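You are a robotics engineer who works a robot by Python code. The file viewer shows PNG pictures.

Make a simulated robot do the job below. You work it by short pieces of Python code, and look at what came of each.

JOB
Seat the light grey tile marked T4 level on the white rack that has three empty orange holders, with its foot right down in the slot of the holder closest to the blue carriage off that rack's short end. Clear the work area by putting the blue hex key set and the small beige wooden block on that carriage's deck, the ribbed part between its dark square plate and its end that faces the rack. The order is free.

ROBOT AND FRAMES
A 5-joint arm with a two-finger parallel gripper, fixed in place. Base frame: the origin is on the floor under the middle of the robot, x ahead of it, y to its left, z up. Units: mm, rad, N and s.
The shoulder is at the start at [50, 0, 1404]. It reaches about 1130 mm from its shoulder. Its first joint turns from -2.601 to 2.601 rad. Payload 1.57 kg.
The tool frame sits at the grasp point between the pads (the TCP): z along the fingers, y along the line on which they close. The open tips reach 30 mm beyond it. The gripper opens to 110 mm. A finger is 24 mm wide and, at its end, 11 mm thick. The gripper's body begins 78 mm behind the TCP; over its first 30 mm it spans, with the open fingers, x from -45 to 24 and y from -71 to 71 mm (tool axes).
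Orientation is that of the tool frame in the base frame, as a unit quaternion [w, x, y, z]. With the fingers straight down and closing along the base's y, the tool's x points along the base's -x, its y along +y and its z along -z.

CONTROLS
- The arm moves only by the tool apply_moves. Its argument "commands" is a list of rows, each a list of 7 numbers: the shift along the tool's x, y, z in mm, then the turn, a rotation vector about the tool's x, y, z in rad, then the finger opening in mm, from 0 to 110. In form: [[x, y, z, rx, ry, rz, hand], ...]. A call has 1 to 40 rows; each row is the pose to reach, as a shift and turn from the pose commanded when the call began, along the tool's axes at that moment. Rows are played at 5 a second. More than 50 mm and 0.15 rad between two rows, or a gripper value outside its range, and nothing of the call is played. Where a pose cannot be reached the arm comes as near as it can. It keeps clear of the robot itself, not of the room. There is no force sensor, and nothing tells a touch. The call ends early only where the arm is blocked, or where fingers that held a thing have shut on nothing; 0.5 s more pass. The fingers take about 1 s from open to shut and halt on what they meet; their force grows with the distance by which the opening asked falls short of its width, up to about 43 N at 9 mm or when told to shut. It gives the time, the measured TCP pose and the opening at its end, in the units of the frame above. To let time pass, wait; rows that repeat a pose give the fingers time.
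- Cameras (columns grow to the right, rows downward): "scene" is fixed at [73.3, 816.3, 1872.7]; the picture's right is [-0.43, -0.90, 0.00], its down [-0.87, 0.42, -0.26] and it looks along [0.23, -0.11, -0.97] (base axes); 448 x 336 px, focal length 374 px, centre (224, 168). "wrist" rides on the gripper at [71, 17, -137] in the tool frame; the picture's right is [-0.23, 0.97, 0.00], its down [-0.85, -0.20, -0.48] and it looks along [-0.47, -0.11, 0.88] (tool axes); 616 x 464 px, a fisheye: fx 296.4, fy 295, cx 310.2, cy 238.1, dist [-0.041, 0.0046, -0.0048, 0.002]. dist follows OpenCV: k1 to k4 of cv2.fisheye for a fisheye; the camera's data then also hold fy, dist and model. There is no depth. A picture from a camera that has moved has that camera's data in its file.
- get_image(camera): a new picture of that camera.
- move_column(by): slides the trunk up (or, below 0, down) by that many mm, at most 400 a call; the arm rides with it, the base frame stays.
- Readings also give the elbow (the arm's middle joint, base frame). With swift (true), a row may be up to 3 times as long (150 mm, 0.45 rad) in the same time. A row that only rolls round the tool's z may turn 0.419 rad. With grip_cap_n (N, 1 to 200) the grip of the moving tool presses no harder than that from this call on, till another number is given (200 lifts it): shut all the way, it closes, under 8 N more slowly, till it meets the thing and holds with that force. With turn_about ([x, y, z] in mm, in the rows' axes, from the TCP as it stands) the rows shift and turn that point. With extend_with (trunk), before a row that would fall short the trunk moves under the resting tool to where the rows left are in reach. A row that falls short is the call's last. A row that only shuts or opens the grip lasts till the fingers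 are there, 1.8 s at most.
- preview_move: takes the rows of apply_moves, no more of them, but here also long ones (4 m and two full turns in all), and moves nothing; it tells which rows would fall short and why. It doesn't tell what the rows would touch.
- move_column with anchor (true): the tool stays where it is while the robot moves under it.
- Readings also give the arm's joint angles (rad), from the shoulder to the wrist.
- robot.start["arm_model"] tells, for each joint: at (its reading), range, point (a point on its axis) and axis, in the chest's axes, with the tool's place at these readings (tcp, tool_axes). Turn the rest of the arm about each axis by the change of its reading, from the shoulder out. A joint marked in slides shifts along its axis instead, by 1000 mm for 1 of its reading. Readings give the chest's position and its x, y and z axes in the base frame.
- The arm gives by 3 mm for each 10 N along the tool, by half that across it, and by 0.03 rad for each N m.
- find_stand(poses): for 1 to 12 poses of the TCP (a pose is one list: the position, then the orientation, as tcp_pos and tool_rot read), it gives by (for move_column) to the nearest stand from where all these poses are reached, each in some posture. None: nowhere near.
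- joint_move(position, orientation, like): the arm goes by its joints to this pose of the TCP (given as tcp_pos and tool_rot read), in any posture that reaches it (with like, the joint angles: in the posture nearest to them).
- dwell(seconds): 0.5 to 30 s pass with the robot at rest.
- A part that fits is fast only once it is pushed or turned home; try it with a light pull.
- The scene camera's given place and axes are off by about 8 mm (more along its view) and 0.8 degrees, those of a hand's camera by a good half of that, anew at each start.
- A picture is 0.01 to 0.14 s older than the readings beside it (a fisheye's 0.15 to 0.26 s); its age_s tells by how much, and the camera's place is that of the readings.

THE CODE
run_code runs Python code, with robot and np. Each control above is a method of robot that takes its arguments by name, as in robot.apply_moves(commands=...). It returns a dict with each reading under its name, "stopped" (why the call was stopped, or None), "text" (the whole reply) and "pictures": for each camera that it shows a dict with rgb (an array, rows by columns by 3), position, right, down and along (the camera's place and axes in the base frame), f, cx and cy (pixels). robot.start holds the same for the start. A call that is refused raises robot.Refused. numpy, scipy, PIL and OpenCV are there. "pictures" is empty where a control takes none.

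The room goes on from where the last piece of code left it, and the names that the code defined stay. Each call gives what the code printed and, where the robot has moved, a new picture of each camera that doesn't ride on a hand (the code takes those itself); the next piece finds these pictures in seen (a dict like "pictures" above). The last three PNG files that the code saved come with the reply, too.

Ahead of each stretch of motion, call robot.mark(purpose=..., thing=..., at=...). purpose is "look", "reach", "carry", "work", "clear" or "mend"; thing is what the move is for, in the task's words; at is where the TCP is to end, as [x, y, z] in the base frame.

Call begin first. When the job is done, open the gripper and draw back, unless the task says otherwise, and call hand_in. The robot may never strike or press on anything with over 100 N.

Request:
begin()

```text
The code runs in /workdir/runs/start0.
time_s: 0.0
tcp_pos: [320.5, 493.6, 1166.6]
tool_rot: [0.0, 0.0, 1.0, 0.0]
grip_width: 110.1
joint angles: [-1.07, 0.0, 0.0, 0.044, 0.0, -1.571, 1.07]
elbow: [273.3, 407.6, 1403.8]
trunk travel left (down, up): [-899.0, 71.0]
chest position: [-1.5, 1.0, 1404.2]
chest axes: [[1.0, 0.0, 0.0002], [0.0, 1.0, -0.0001], [-0.0002, 0.0001, 1.0]]
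at 0 s; pictures: scene
```

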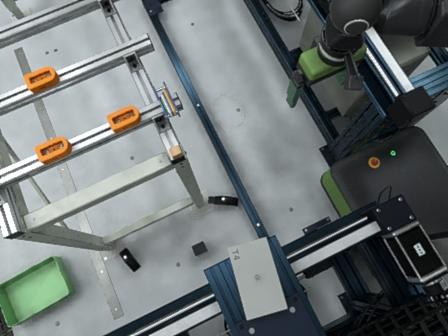

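```python
from PIL import Image
import json
s=robot.start
for k,v in s.items():
    if k!='pictures': print(k,v)
a=robot.get_image(camera='scene');b=robot.get_image(camera='wrist')
for r in (a,b):
  for c,p in r['pictures'].items():
    print(c,{k:v for k,v in p.items() if k!='rgb'})
    im=Image.fromarray(p['rgb']); im.resize((im.width*(3 if c=='scene' else 2),im.height*(3 if c=='scene' else 2)),Image.LANCZOS).save(c+'.png')
S0=a['pictures']['scene'];W0=b['pictures']['wrist']
```

```text
stopped None
text time_s: 0.0
tcp_pos: [320.5, 493.6, 1166.6]
tool_rot: [0.0, 0.0, 1.0, 0.0]
grip_width: 110.1
joint angles: [-1.07, 0.0, 0.0, 0.044, 0.0, -1.571, 1.07]
elbow: [273.3, 407.6, 1403.8]
trunk travel left (down, up): [-899.0, 71.0]
chest position: [-1.5, 1.0, 1404.2]
chest axes: [[1.0, 0.0, 0.0002], [0.0, 1.0, -0.0001], [-0.0002, 0.0001, 1.0]]
time_s 0.0
tcp_pos [320.5, 493.6, 1166.6]
tool_rot [0.0, 0.0, 1.0, 0.0]
grip_width 110.1
joint angles [-1.07, 0.0, 0.0, 0.044, 0.0, -1.571, 1.07]
elbow [273.3, 407.6, 1403.8]
trunk travel left (down, up) [-899.0, 71.0]
chest position [-1.5, 1.0, 1404.2]
chest axes [[1.0, 0.0, 0.0002], [0.0, 1.0, -0.0001], [-0.0002, 0.0001, 1.0]]
arm_model {'at': [-1.06919, 0.0, 0.0, 0.04398, 0.0, -1.5708, 1.06919], 'range': [[-2.56563, 2.56563], [0.0, 0.0], [0.0, 0.0], [0.0, 0.38397], [-2.86234, 2.86234], [-2.00713, 2.00713], [-3.00197, 3.00197]], 'point': [[50.2, -0.1, -109.9], [50.2, -0.1, 0.1], [242.6, 350.6, 0.1], [273.4, 406.8, 0.1], [273.4, 406.8, 0.1], [321.5, 494.4, 0.1], [321.4, 494.4, -64.9]], 'axis': [[-0.0002, 0.0001, -1.0], [0.0, 0.0, 0.0], [0.0, 0.0, 0.0], [0.4809, 0.8768, 0.0], [0.4809, 0.8768, 0.0], [0.8768, -0.4809, -0.0002], [-0.0002, 0.0, -1.0]], 'slides': [False, False, False, True, False, False, False], 'tcp': [321.4, 494.4, -237.9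], 'tool_axes': [[-1.0, 0.0, 0.0002], [0.0, 1.0, 0.0], [-0.0002, 0.0, -1.0]]}
scene {'position': array([  73.3,  816.3, 1872.7]), 'right': array([-0.4306, -0.9026,  0.    ]), 'down': array([-0.8717,  0.4159, -0.2592]), 'along': array([ 0.2339, -0.1116, -0.9658]), 'f': 374.2, 'cx': 224.0, 'cy': 168.0, 'age_s': 0.089}
wrist {'position': array([ 248.4,  510.2, 1303.8]), 'right': array([2.275e-01, 9.737e-01, 4.000e-04]), 'down': array([ 0.8545, -0.1999,  0.4795]), 'along': array([ 0.4669, -0.1086, -0.8776]), 'f': 296.4, 'cx': 310.2, 'cy': 238.1, 'fy': 295.0, 'dist': array([-0.041 ,  0.0046, -0.0048,  0.002 ]), 'model': 'fisheye', 'age_s': 0.233}
at 0 s; pictures: scene.png, wrist.png
```

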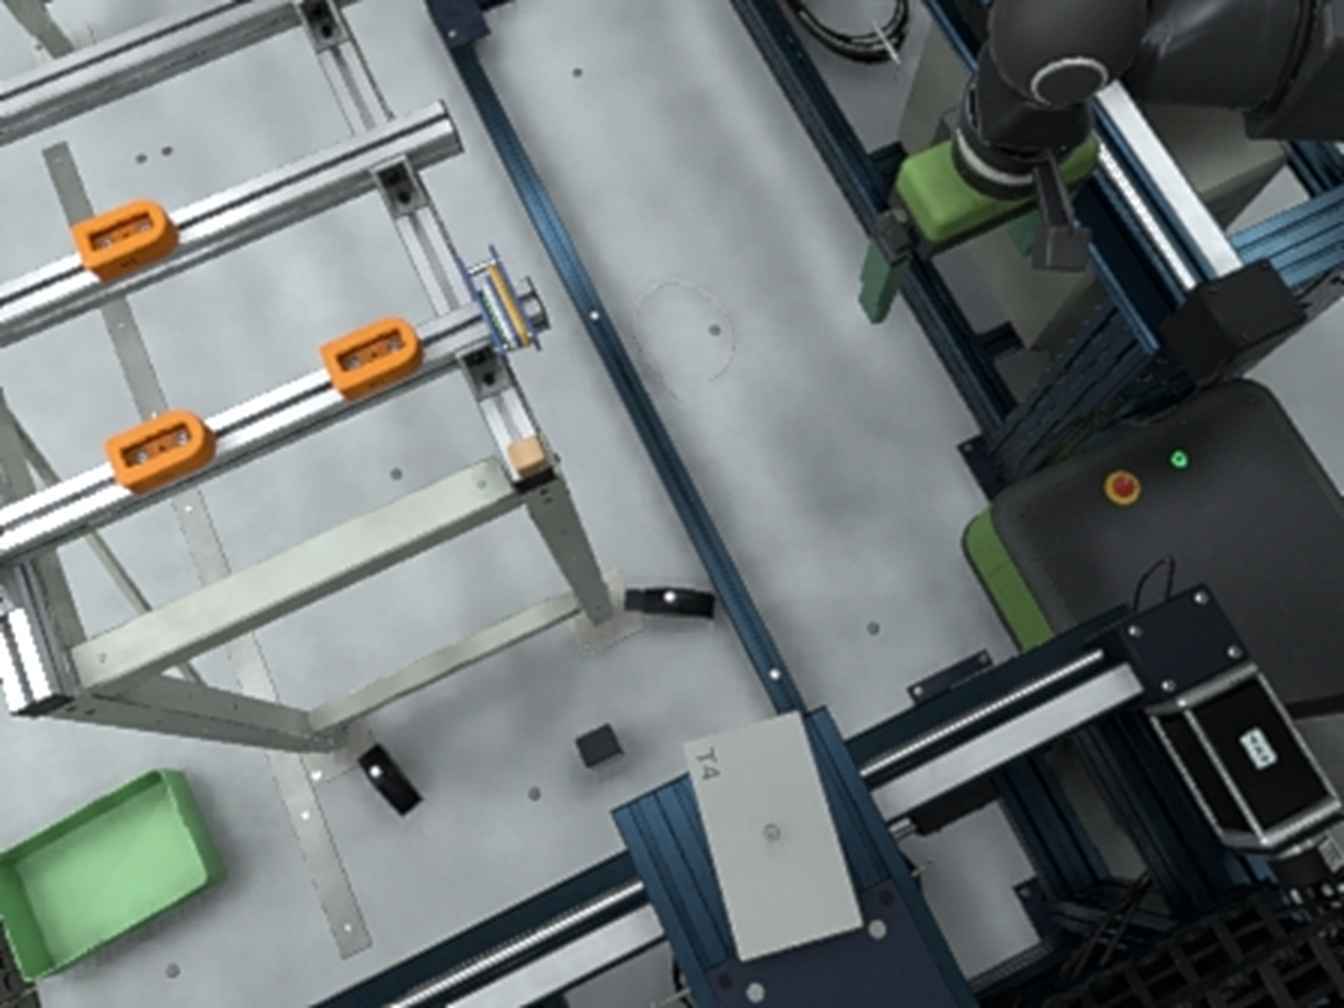

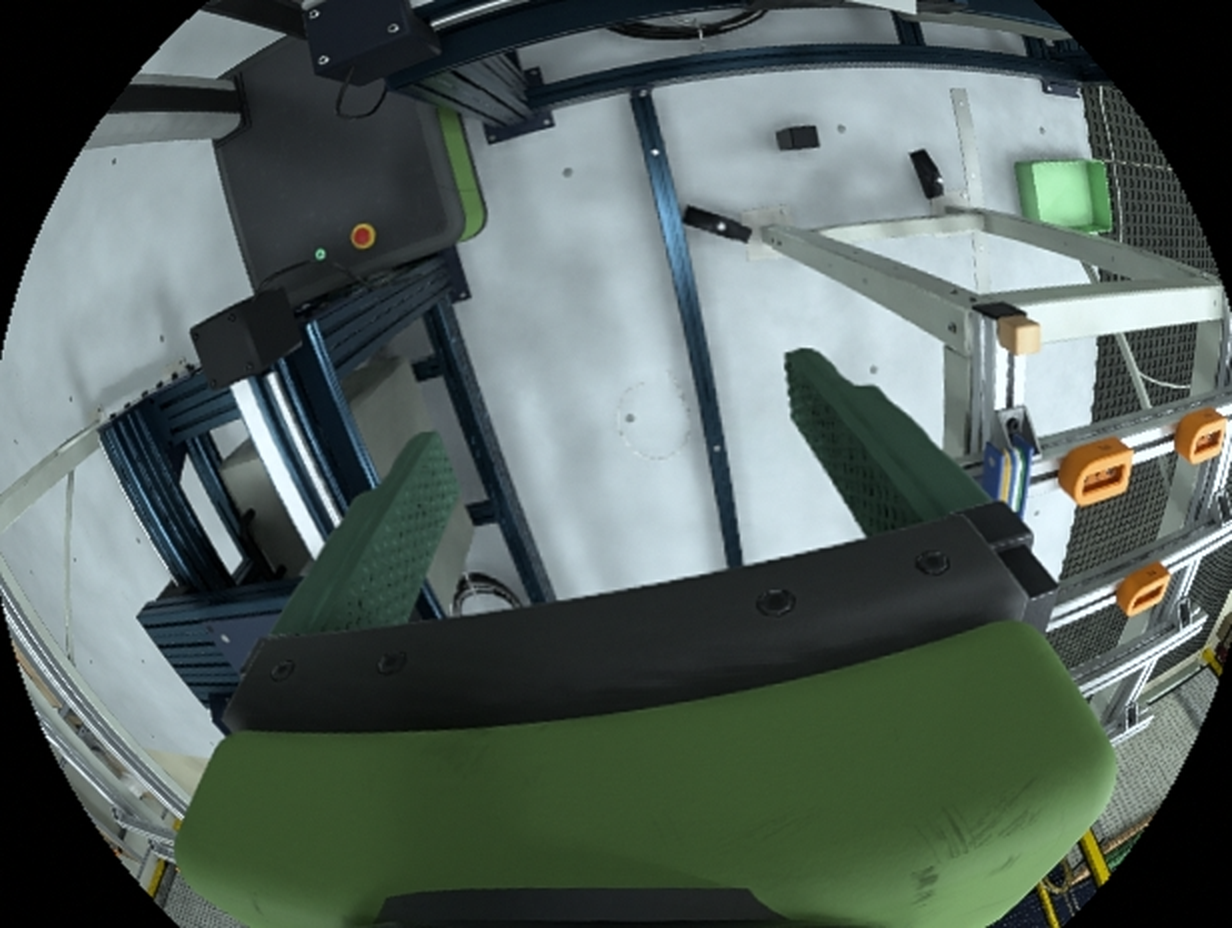

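```python
import cv2
from scipy.spatial.transform import Rotation as R
from PIL import ImageDraw
def ray(p,u,v):
    if p.get('model')=='fisheye':
        K=np.array([[p['f'],0,p['cx']],[0,p['fy'],p['cy']],[0,0,1]])
        xd=(u-p['cx'])/p['f']; yd=(v-p['cy'])/p['fy']; td=np.hypot(xd,yd); t=td; k=p['dist']
        for _ in range(30): t=td/(1+k[0]*t**2+k[1]*t**4+k[2]*t**6+k[3]*t**8)
        d=np.array([np.sin(t)*xd/td,np.sin(t)*yd/td,np.cos(t)])
    else:
        d=np.array([(u-p['cx'])/p['f'],(v-p['cy'])/p['f'],1])
    d=d[0]*np.array(p['right'])+d[1]*np.array(p['down'])+d[2]*np.array(p['along'])
    return np.array(p['position'],float),d/np.linalg.norm(d)
def proj(p,X):
    X=np.array(X,float)-p['position']; x,y,z=X@p['right'],X@p['down'],X@p['along']
    if p.get('model')=='fisheye':
        r=np.hypot(x,y); t=np.arctan2(r,z);k=p['dist']; td=t*(1+k[0]*t**2+k[1]*t**4+k[2]*t**6+k[3]*t**8)
        return np.stack([p['cx']+p['f']*td*x/r,p['cy']+p['fy']*td*y/r],-1)
    return np.stack([p['cx']+p['f']*x/z,p['cy']+p['f']*y/z],-1)
def onz(p,u,v,z):
    o,d=ray(p,u,v); return o+d*(z-o[2])/d[2]
def tri(*obs):
    A=np.zeros((3,3));b=np.zeros(3);rs=[]
    for p,u,v in obs:
        o,d=ray(p,u,v);M=np.eye(3)-np.outer(d,d);A+=M;b+=M@o;rs.append((o,M))
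    X=np.linalg.solve(A,b); return X.round(1),[round(float(np.linalg.norm(M@(X-o))),1) for o,M in rs]
def crop(p,x0,y0,x1,y1,name,sc=None,pts=None,step=10):
    rgb=p['rgb'] if isinstance(p,dict) else p
    sc=sc or max(1,int(min(1200/(x1-x0),1000/(y1-y0))))
    im=Image.fromarray(np.clip(rgb,0,255).astype(np.uint8)).crop((x0,y0,x1,y1)).resize(((x1-x0)*sc,(y1-y0)*sc),Image.BICUBIC)
    d=ImageDraw.Draw(im)
    for x in range((x0//step+1)*step,x1,step):
        X=(x-x0+.5)*sc; d.line([(X,0),(X,8)],fill='red'); d.text((X+2,8),str(x),fill='red')
    for y in range((y0//step+1)*step,y1,step):
        Y=(y-y0+.5)*sc; d.line([(0,Y),(8,Y)],fill='red'); d.text((10,Y-4),str(y),fill='red')
    if pts is not None:
        for u,v in pts:
            X=(u-x0+.5)*sc;Y=(v-y0+.5)*sc; d.ellipse([X-2,Y-2,X+2,Y+2],fill='magenta')
    im.save(name); print(name,'origin',x0,y0,'scale',sc)
def avg(cam,n=8):
    ps=[robot.get_image(camera=cam)['pictures'][cam] for _ in range(n)]
    p=dict(ps[-1]); p['rgb']=np.mean([q['rgb'].astype(float) for q in ps],0).round().astype(np.uint8); return p
np.set_printoptions(suppress=True,precision=3)
S0=avg('scene',4);W0=avg('wrist',4)
crop(S0,95,65,205,175,'a.png');crop(S0,190,220,330,336,'b.png');crop(W0,470,130,616,320,'c.png')
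print(tri((S0,175.3,151.3),(W0,511,166)))
print(tri((S0,123.5,117.5),(W0,551,238)))
print(tri((S0,41,78),(W0,574,296)))
print(tri((S0,53,149),(W0,603,218)))
print(tri((S0,237.7,109.7),(W0,314.5,208.7)))
print(tri((S0,290.7,209),(W0,283.5,85.7)))
print(tri((S0,374,162),(W0,181,117.7)))
```

```text
a.png origin 95 65 scale 9
b.png origin 190 220 scale 8
c.png origin 470 130 scale 5
(array([399.6, 803.7, 919.9]), [1.9, 1.9])
(array([530.7, 889.7, 959.9]), [0.7, 0.7])
(array([ 733.5, 1049.1,  958.8]), [1.4, 1.4])
(array([ 528.5, 1085.3,  957. ]), [1.2, 1.2])
(array([756.1, 412. ,  84.9]), [1.0, 1.0])
(array([190.1, 409.2,  72.3]), [6.4, 6.4])
(array([198.,  44., 307.]), [8.7, 8.7])
at 0 s; pictures: a.png, b.png, c.png
```

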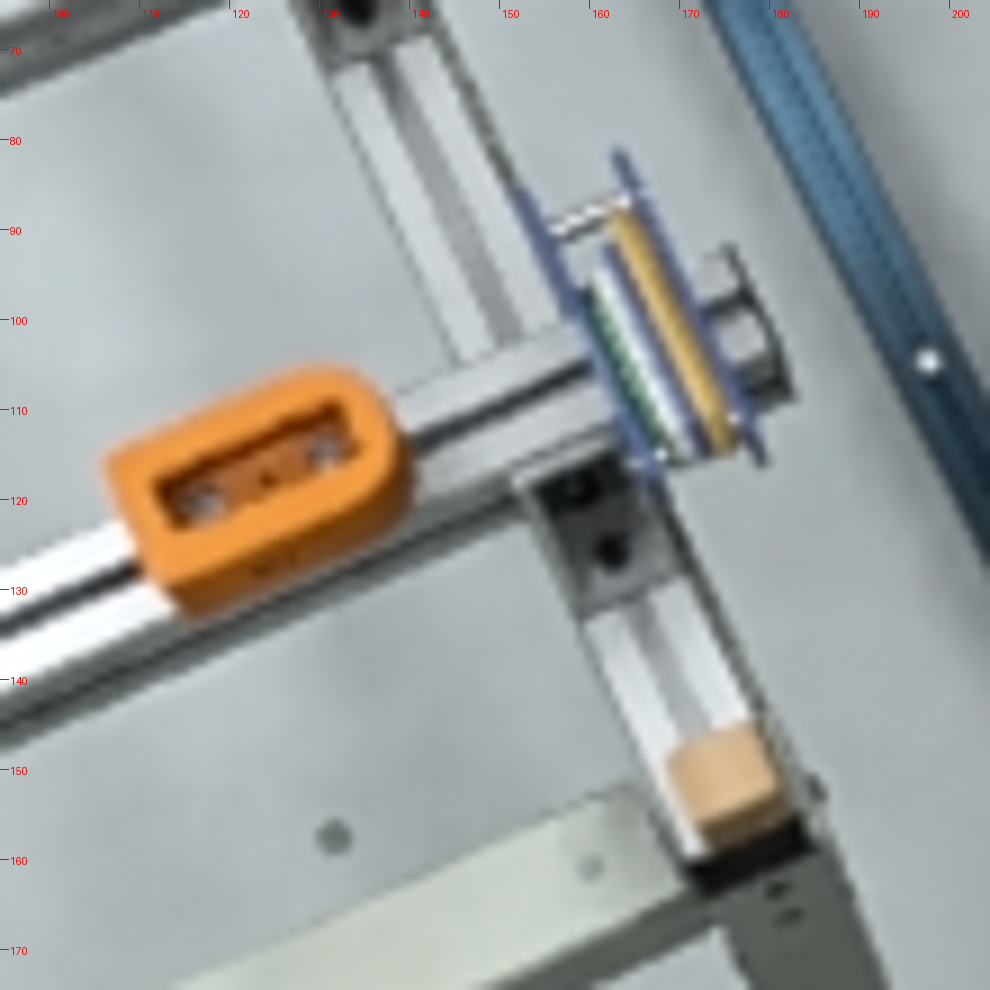

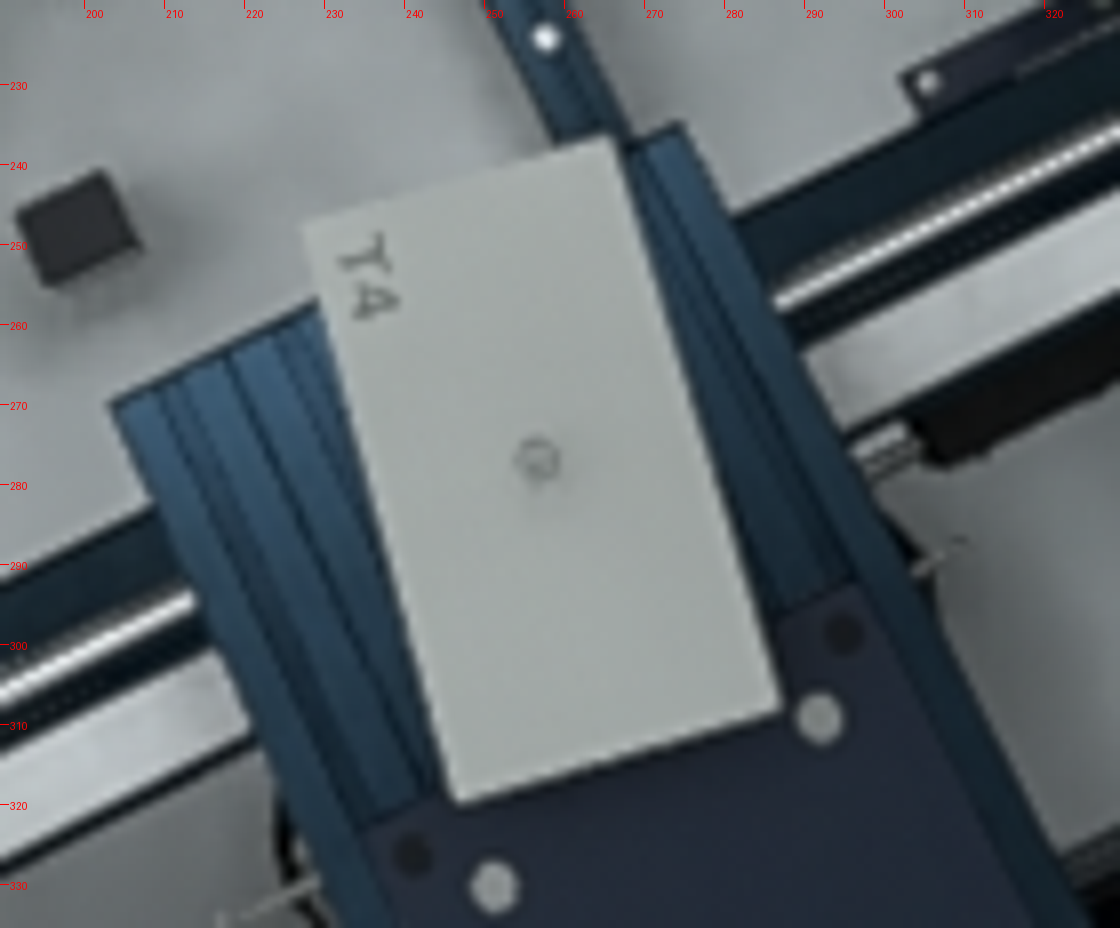

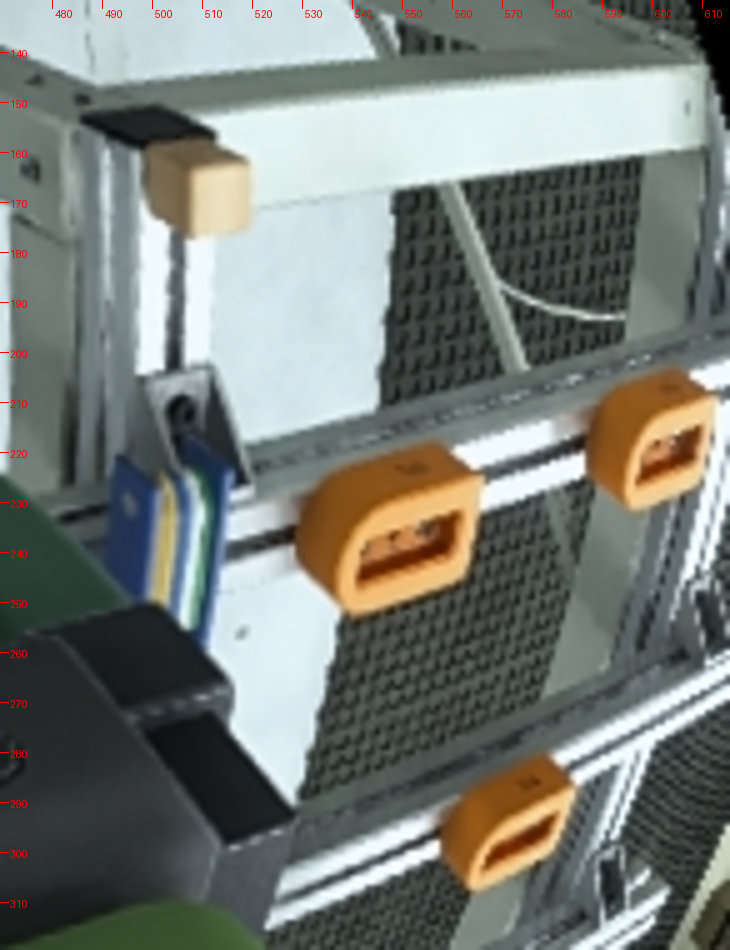

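```python
crop(S0,280,0,448,140,'a.png');crop(S0,340,170,448,300,'b.png');crop(W0,80,0,280,220,'c.png')
for z in (950,1000,1050):
    c=[onz(S0,u,v,z) for u,v in [(227,247),(265.8,236),(287.5,308),(246.5,320)]]
    print(z,np.round(c),np.mean(c,0),[round(np.linalg.norm(c[i]-c[i-1]),1) for i in range(4)])
print(robot.preview_move(commands=[[0,0,40,0,0,0,110],[0,0,80,0,0,0,110],[0,0,120,0,0,0,110]])['text'])
def Rt(az,th):
    # tool z leans by th from straight down toward azimuth az; camera (tool +x) on the under side
    a,t=np.radians(az),np.radians(th);h=np.array([np.cos(a),np.sin(a),0]);up=np.array([0,0,1.])
    z=h*np.sin(t)-up*np.cos(t);x=-h*np.cos(t)-up*np.sin(t);return R.from_matrix(np.c_[x,np.cross(z,x),z])
def q(r): x=r.as_quat(); return [x[3],x[0],x[1],x[2]]
def fromq(w): return R.from_quat([w[1],w[2],w[3],w[0]])
print(robot.find_stand(poses=[[20,740,1000]+q(Rt(171,60))])['text'])
print(robot.find_stand(poses=[[530,890,970]+q(Rt(90,60))])['text'])
```

```text
a.png origin 280 0 scale 7
b.png origin 340 170 scale 7
c.png origin 80 0 scale 4
950 [[115. 788. 950.]
 [ 98. 692. 950.]
 [-70. 722. 950.]
 [-53. 819. 950.]] [ 22.692 755.086 950.   ] [np.float64(170.6), np.float64(98.1), np.float64(171.1), np.float64(99.0)]
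1000 [[ 113.  790. 1000.]
 [  97.  698. 1000.]
 [ -62.  727. 1000.]
 [ -46.  819. 1000.]] [  25.435  758.404 1000.   ] [np.float64(161.3), np.float64(92.8), np.float64(161.8), np.float64(93.6)]
1050 [[ 111.  791. 1050.]
 [  96.  705. 1050.]
 [ -55.  732. 1050.]
 [ -39.  819. 1050.]] [  28.177  761.721 1050.   ] [np.float64(152.1), np.float64(87.5), np.float64(152.6), np.float64(88.3)]
would fall short: row 1, 2, 3 (row 1: the arm can't take that pose from this posture; short by 39.0 mm and 0.0 rad; no clear posture reaches the last pose from here; with extend_with the robot looks for a place from which the rows are in reach)
by: None
by: None
at 0 s; pictures: scene, a.png, b.png, c.png
```

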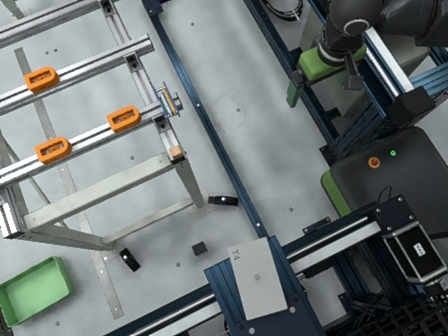

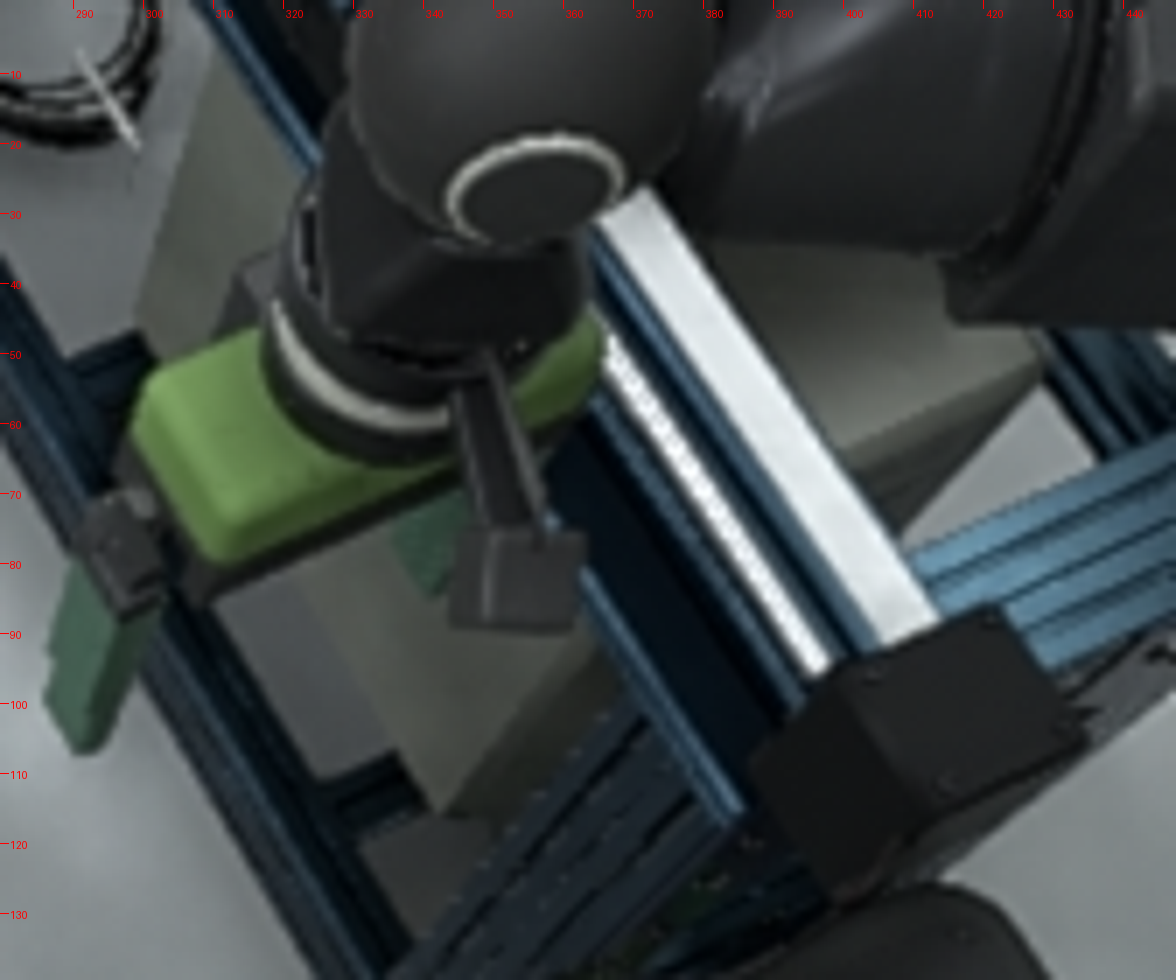

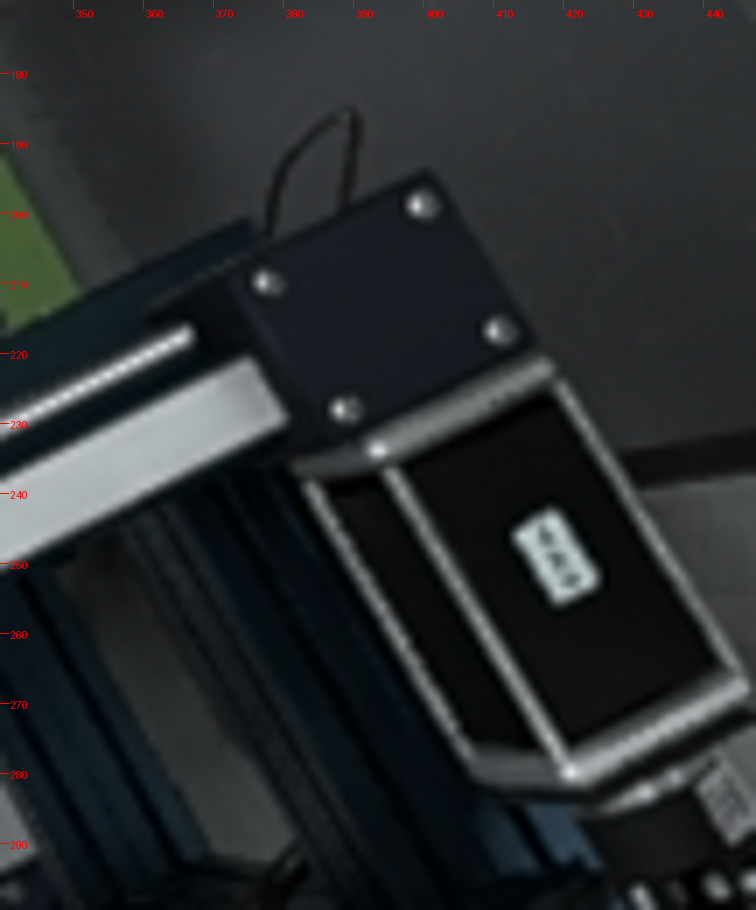

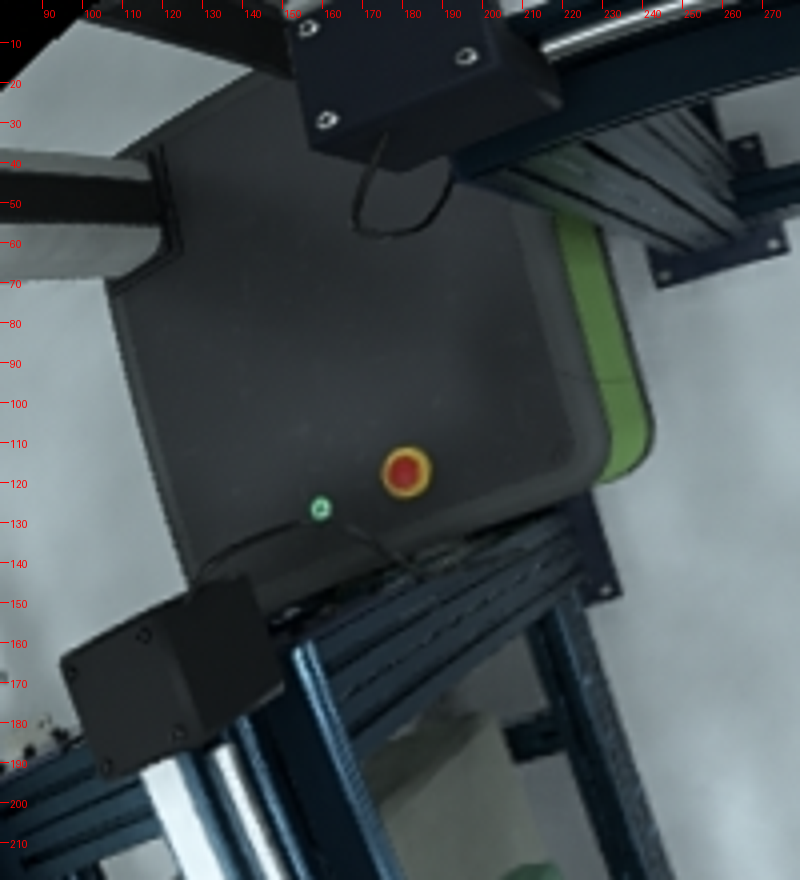

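```python
print(tri((S0,399.7,198.5),(W0,161,29.3)),tri((S0,377.7,209.7),(W0,196,13.5)),tri((S0,410.7,216.5),(W0,156.5,6.5)))
print(tri((S0,407.5,117.5),(W0,118.5,152)),tri((S0,435,105.5),(W0,94.5,164.5)))
for by in (0,-20,-50,-75,-100,-150,-200,-250,-283,-300,-350,-400):
    o=[]
    for P,az,th in (((20,740),171,60),((530,890),90,60),((20,740),171,40),((530,890),90,40),((400,800),90,0)):
        z=1404.2+by-238*np.cos(np.radians(th))
        o.append(robot.find_stand(poses=[[*P,z]+q(Rt(az,th))])['text'])
    print(by,o)
```

```text
(array([ 31.1, 272.5, 788.1]), [6.6, 6.6]) (array([ 31.6, 347.5, 788.9]), [6.0, 6.0]) (array([-27.7, 271.2, 785.4]), [6.9, 6.9])
(array([235.5, 109. , 791.8]), [1.4, 1.4]) (array([236.6, -23.7, 741.7]), [6.1, 6.1])
0 ['by: 0.0', 'by: 0.0', 'by: 0.0', 'by: None', 'by: None']
-20 ['by: None', 'by: None', 'by: None', 'by: None', 'by: None']
-50 ['by: None', 'by: None', 'by: None', 'by: None', 'by: None']
-75 ['by: None', 'by: None', 'by: None', 'by: None', 'by: None']
-100 ['by: -100.0', 'by: -100.0', 'by: -100.0', 'by: None', 'by: None']
-150 ['by: None', 'by: None', 'by: None', 'by: None', 'by: None']
-200 ['by: -200.0', 'by: -200.0', 'by: -200.0', 'by: None', 'by: None']
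-250 ['by: None', 'by: None', 'by: None', 'by: None', 'by: None']
-283 ['by: None', 'by: None', 'by: None', 'by: None', 'by: None']
-300 ['by: -300.0', 'by: -300.0', 'by: -300.0', 'by: None', 'by: None']
-350 ['by: None', 'by: None', 'by: None', 'by: None', 'by: None']
-400 ['by: -400.0', 'by: -400.0', 'by: -400.0', 'by: None', 'by: None']
at 0 s; pictures: scene
```

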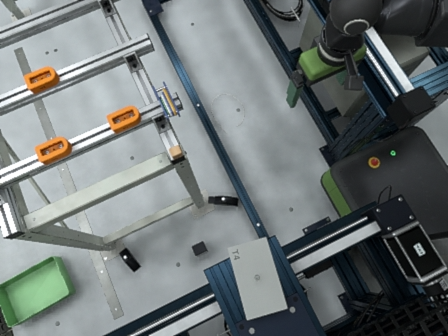

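```python
def rel(P0,R0,P,Rr,g):
    return list(R0.inv().apply(np.array(P,float)-P0))+list((R0.inv()*Rr).as_rotvec())+[g]
P0=np.array(s['tcp_pos']);R0=fromq(s['tool_rot'])
for rad in (520,540,550,560,840,850,860,865,870,880,900,920):
    P=[50+rad*np.cos(1.07),rad*np.sin(1.07),1166.6]
    print(rad,robot.preview_move(commands=[rel(P0,R0,P,R0,110)])['text'])
for dz in (2,5,10,20,-5,-10,-20):
    print(dz,robot.preview_move(commands=[[0,0,dz,0,0,0,110]])['text'])
for z in (780,820,860):
    c=[onz(S0,u,v,z) for u,v in [(227,247),(265.8,236),(287.5,308),(246.5,320)]]
    print(z,np.round(c),np.mean(c,0),[round(np.linalg.norm(c[i]-c[i-1]),1) for i in range(4)],proj(W0,c))
crop(W0,340,0,540,70,'c.png')
```

```text
520 every row is in reach
540 every row is in reach
550 every row is in reach
560 every row is in reach
840 every row is in reach
850 every row is in reach
860 every row is in reach
865 every row is in reach
870 every row is in reach
880 every row is in reach
900 would fall short: row 1 (row 1: joint 2 at its end (1 is at the shoulder); short by 4.0 mm and 0.0 rad; no clear posture reaches the last pose from here; with extend_with the robot looks for a place from which the rows are in reach)
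920 would fall short: row 1 (row 1: joint 2 at its end (1 is at the shoulder); short by 24.0 mm and 0.0 rad; no clear posture reaches the last pose from here; with extend_with the robot looks for a place from which the rows are in reach)
2 every row is in reach
5 would fall short: row 1 (row 1: the arm can't take that pose from this posture; short by 5.0 mm and 0.0 rad; no clear posture reaches the last pose from here; with extend_with the robot looks for a place from which the rows are in reach)
10 would fall short: row 1 (row 1: the arm can't take that pose from this posture; short by 10.0 mm and 0.0 rad; no clear posture reaches the last pose from here; with extend_with the robot looks for a place from which the rows are in reach)
20 would fall short: row 1 (row 1: the arm can't take that pose from this posture; short by 20.0 mm and 0.0 rad; no clear posture reaches the last pose from here; with extend_with the robot looks for a place from which the rows are in reach)
-5 would fall short: row 1 (row 1: the arm can't take that pose from this posture; short by 5.0 mm and 0.0 rad; no clear posture reaches the last pose from here; with extend_with the robot looks for a place from which the rows are in reach)
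-10 would fall short: row 1 (row 1: the arm can't take that pose from this posture; short by 10.0 mm and 0.0 rad; no clear posture reaches the last pose from here; with extend_with the robot looks for a place from which the rows are in reach)
-20 would fall short: row 1 (row 1: the arm can't take that pose from this posture; short by 20.0 mm and 0.0 rad; no clear posture reaches the last pose from here; with extend_with the robot looks for a place from which the rows are in reach)
780 [[123. 783. 780.]
 [103. 669. 780.]
 [-97. 704. 780.]
 [-76. 819. 780.]] [ 13.368 743.808 780.   ] [np.float64(202.0), np.float64(116.2), np.float64(202.6), np.float64(117.3)] [[439.836  13.295]
 [379.77    5.041]
 [369.284 -74.363]
 [427.392 -64.829]]
820 [[121. 784. 820.]
 [102. 674. 820.]
 [-90. 708. 820.]
 [-70. 819. 820.]] [ 15.562 746.462 820.   ] [np.float64(194.6), np.float64(111.9), np.float64(195.2), np.float64(113.0)] [[449.072   8.182]
 [388.006  -1.585]
 [376.258 -81.335]
 [435.227 -70.451]]
860 [[119. 786. 860.]
 [101. 679. 860.]
 [-84. 712. 860.]
 [-65. 819. 860.]] [ 17.756 749.116 860.   ] [np.float64(187.2), np.float64(107.7), np.float64(187.8), np.float64(108.7)] [[459.455   2.63 ]
 [397.44   -8.947]
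 [384.13  -88.93 ]
 [443.953 -76.493]]
c.png origin 340 0 scale 6
at 0 s; pictures: scene, c.png
```

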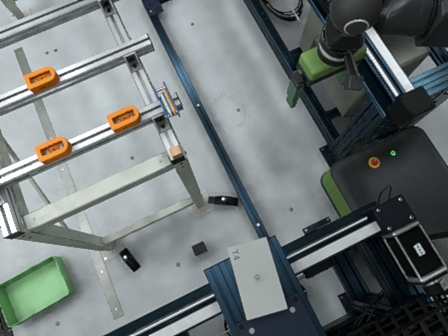

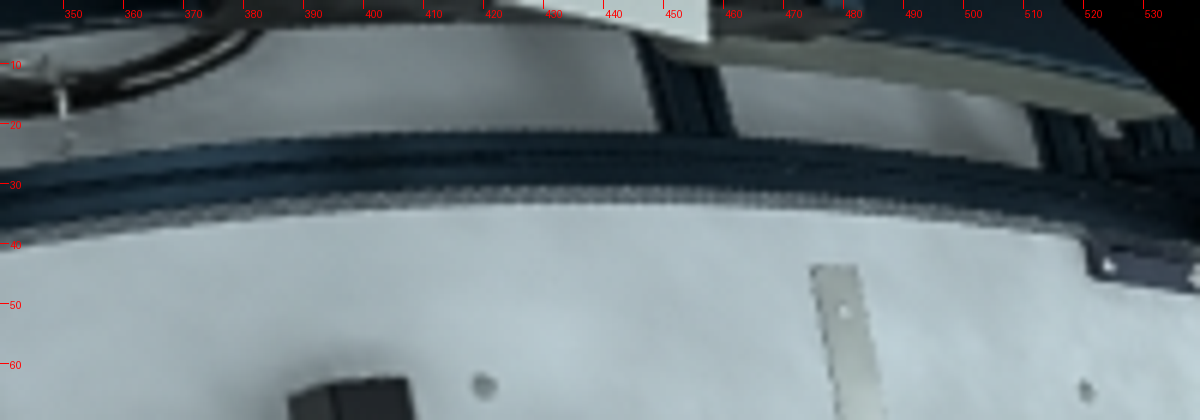

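```python
from scipy.spatial.transform import Slerp
L=238.0
CP=np.array(s['tcp_pos'],float);CR=fromq(s['tool_rot']);CG=110.;last=s
V={}
def snap(name,n=4):
    p=avg('wrist',n); p['tcp']=np.array(last['tcp_pos']);p['rot']=fromq(last['tool_rot']);p['CP']=CP.copy();p['CR']=CR;p['grip']=last['grip_width'];p['q']=last['joint angles'];V[name]=p;return p
W0['tcp']=CP.copy();W0['rot']=CR;W0['CP']=CP.copy();W0['CR']=CR;W0['grip']=110;V['w0']=W0
def rep(r):
    global last; last=r
    print('t',r['time_s'],'tcp',r['tcp_pos'],'cmd',CP.round(1),'rot err deg',np.degrees((fromq(r['tool_rot'])*CR.inv()).as_rotvec()).round(2),'grip',r['grip_width'],'q',r['joint angles'],'chest z',r['chest position'][2],'stopped',r['stopped'])
def plan(xy,Rr=None,g=None,n=None,via=None,vmax=42,wmax=0.125):
    # level wrist path; xy is where the TCP ends; via is a Bezier point for the wrist
    Rr=CR if Rr is None else Rr; g=CG if g is None else g
    w0=CP-L*CR.apply([0,0,1]); z1=Rr.apply([0,0,1]); w1=np.array([xy[0]-L*z1[0],xy[1]-L*z1[1],w0[2]])
    c=(w0+w1)/2 if via is None else np.array([via[0],via[1],w0[2]])
    sl=Slerp([0,1],R.concatenate([CR,Rr]))
    for N in range(n or 1,41):
        t=np.arange(N+1)/N; u=t*t*(3-2*t)
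        Rs=sl(u); Ps=np.outer((1-u)**2,w0)+np.outer(2*u*(1-u),c)+np.outer(u*u,w1)+L*Rs.apply([0,0,1])
        if np.linalg.norm(np.diff(Ps,axis=0),axis=1).max()<vmax and (Rs[:-1].inv()*Rs[1:]).magnitude().max()<wmax: break
    return [rel(CP,CR,Ps[i],Rs[i],CG+(g-CG)*u[i]) for i in range(1,N+1)],Ps[-1],Rr,g
def go(*a,**k):
    global CP,CR,CG
    rows,P,Rr,g=plan(*a,**k)
    t=robot.preview_move(commands=rows)['text']
    if 'every row is in reach' not in t: raise Exception(t)
    r=robot.apply_moves(commands=rows);CP,CR,CG=P,Rr,g;rep(r);return r
def col(by):
    global CP
    r=robot.move_column(by=float(by));CP=CP+[0,0,by];rep(r);return r
def grip(g,**k):
    global CG
    r=robot.apply_moves(commands=[[0,0,0,0,0,0,g]],**k);CG=g;rep(r);return r
def show(p,name='w.png',pts=None): crop(p,0,0,p['rgb'].shape[1],p['rgb'].shape[0],name,sc=2 if p['rgb'].shape[1]>500 else 3,pts=pts,step=50)
c=[onz(S0,u,v,945) for u,v in [(152.3,85.5),(163.3,81),(179.7,116),(168,120.5)]];print(np.round(c),np.mean(c,0))
robot.mark(purpose='reach',thing='blue hex key set',at=[525,775,1175])
go([525,775],Rt(0,15),70)
show(snap('w1'))
```

```text
[[593. 785. 945.]
 [592. 753. 945.]
 [478. 754. 945.]
 [480. 787. 945.]] [535.769 769.817 945.   ]
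t 3.0 tcp [526.5, 775.2, 1174.0] cmd [ 525.   775.  1174.7] rot err deg [-0.01  0.07  0.11] grip 71.0 q [-1.079, 0.0, 0.0, 0.36, -0.23, -1.45, 1.091] chest z 1404.2 stopped None
w.png origin 0 0 scale 2
at 3 s; pictures: scene, w.png
```

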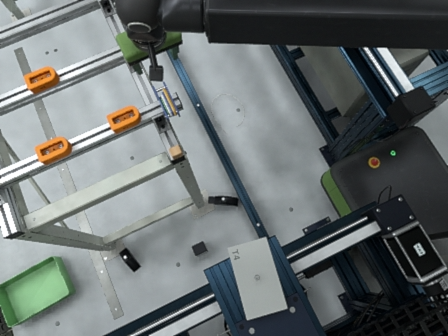

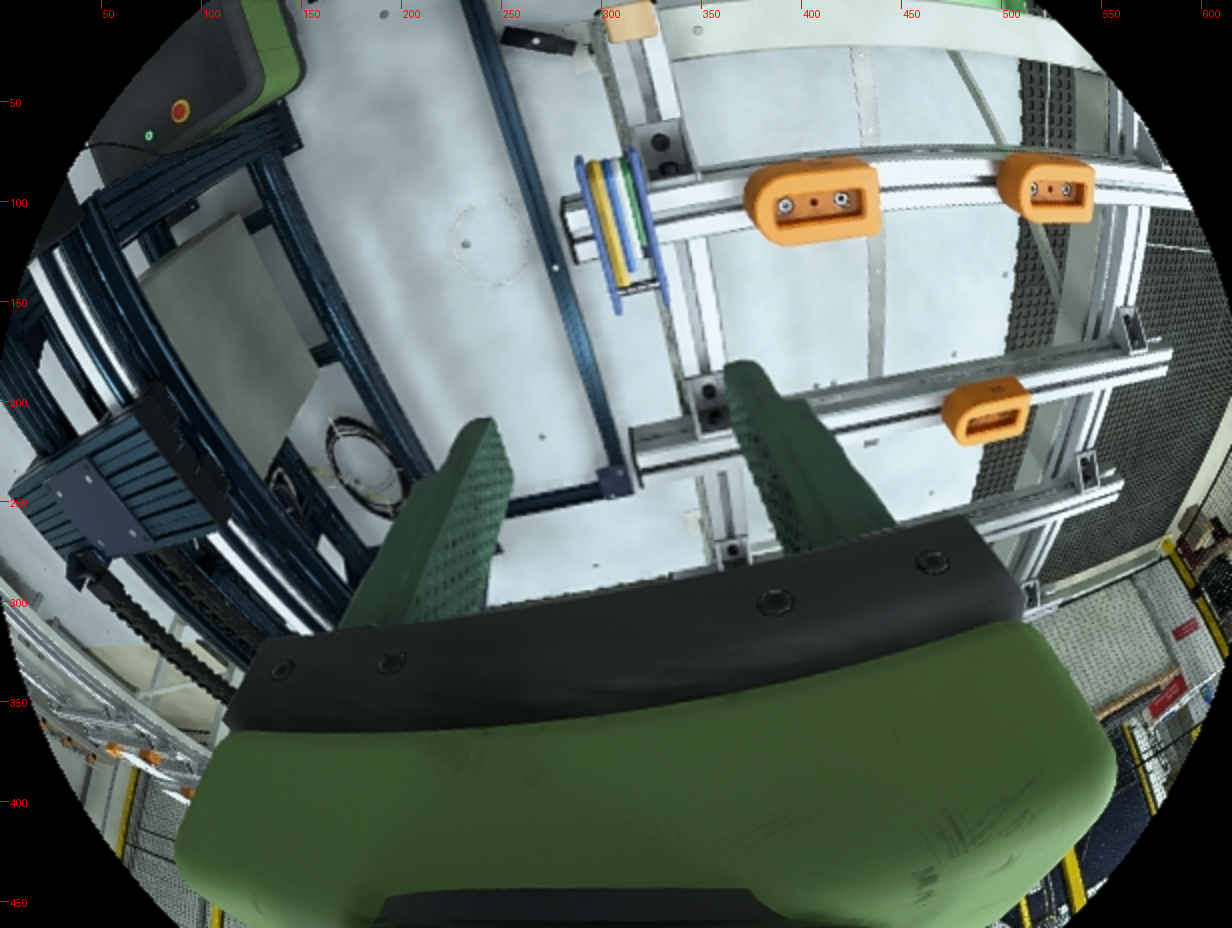

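```python
robot.mark(purpose='reach',thing='blue hex key set',at=[525,775,1025])
col(-150)
show(snap('w2'))
crop(V['w1'],270,50,450,170,'a.png')
crop(V['w2'],270,70,530,250,'b.png')
```

```text
t 5.3 tcp [525.6, 775.8, 1023.7] cmd [ 525.   775.  1024.7] rot err deg [0.08 0.05 0.24] grip 71.0 q [-1.08, 0.0, 0.0, 0.36, -0.232, -1.447, 1.091] chest z 1254.7 stopped None
w.png origin 0 0 scale 2
a.png origin 270 50 scale 6
b.png origin 270 70 scale 4
at 5 s; pictures: scene, w.png, a.png, b.png
```

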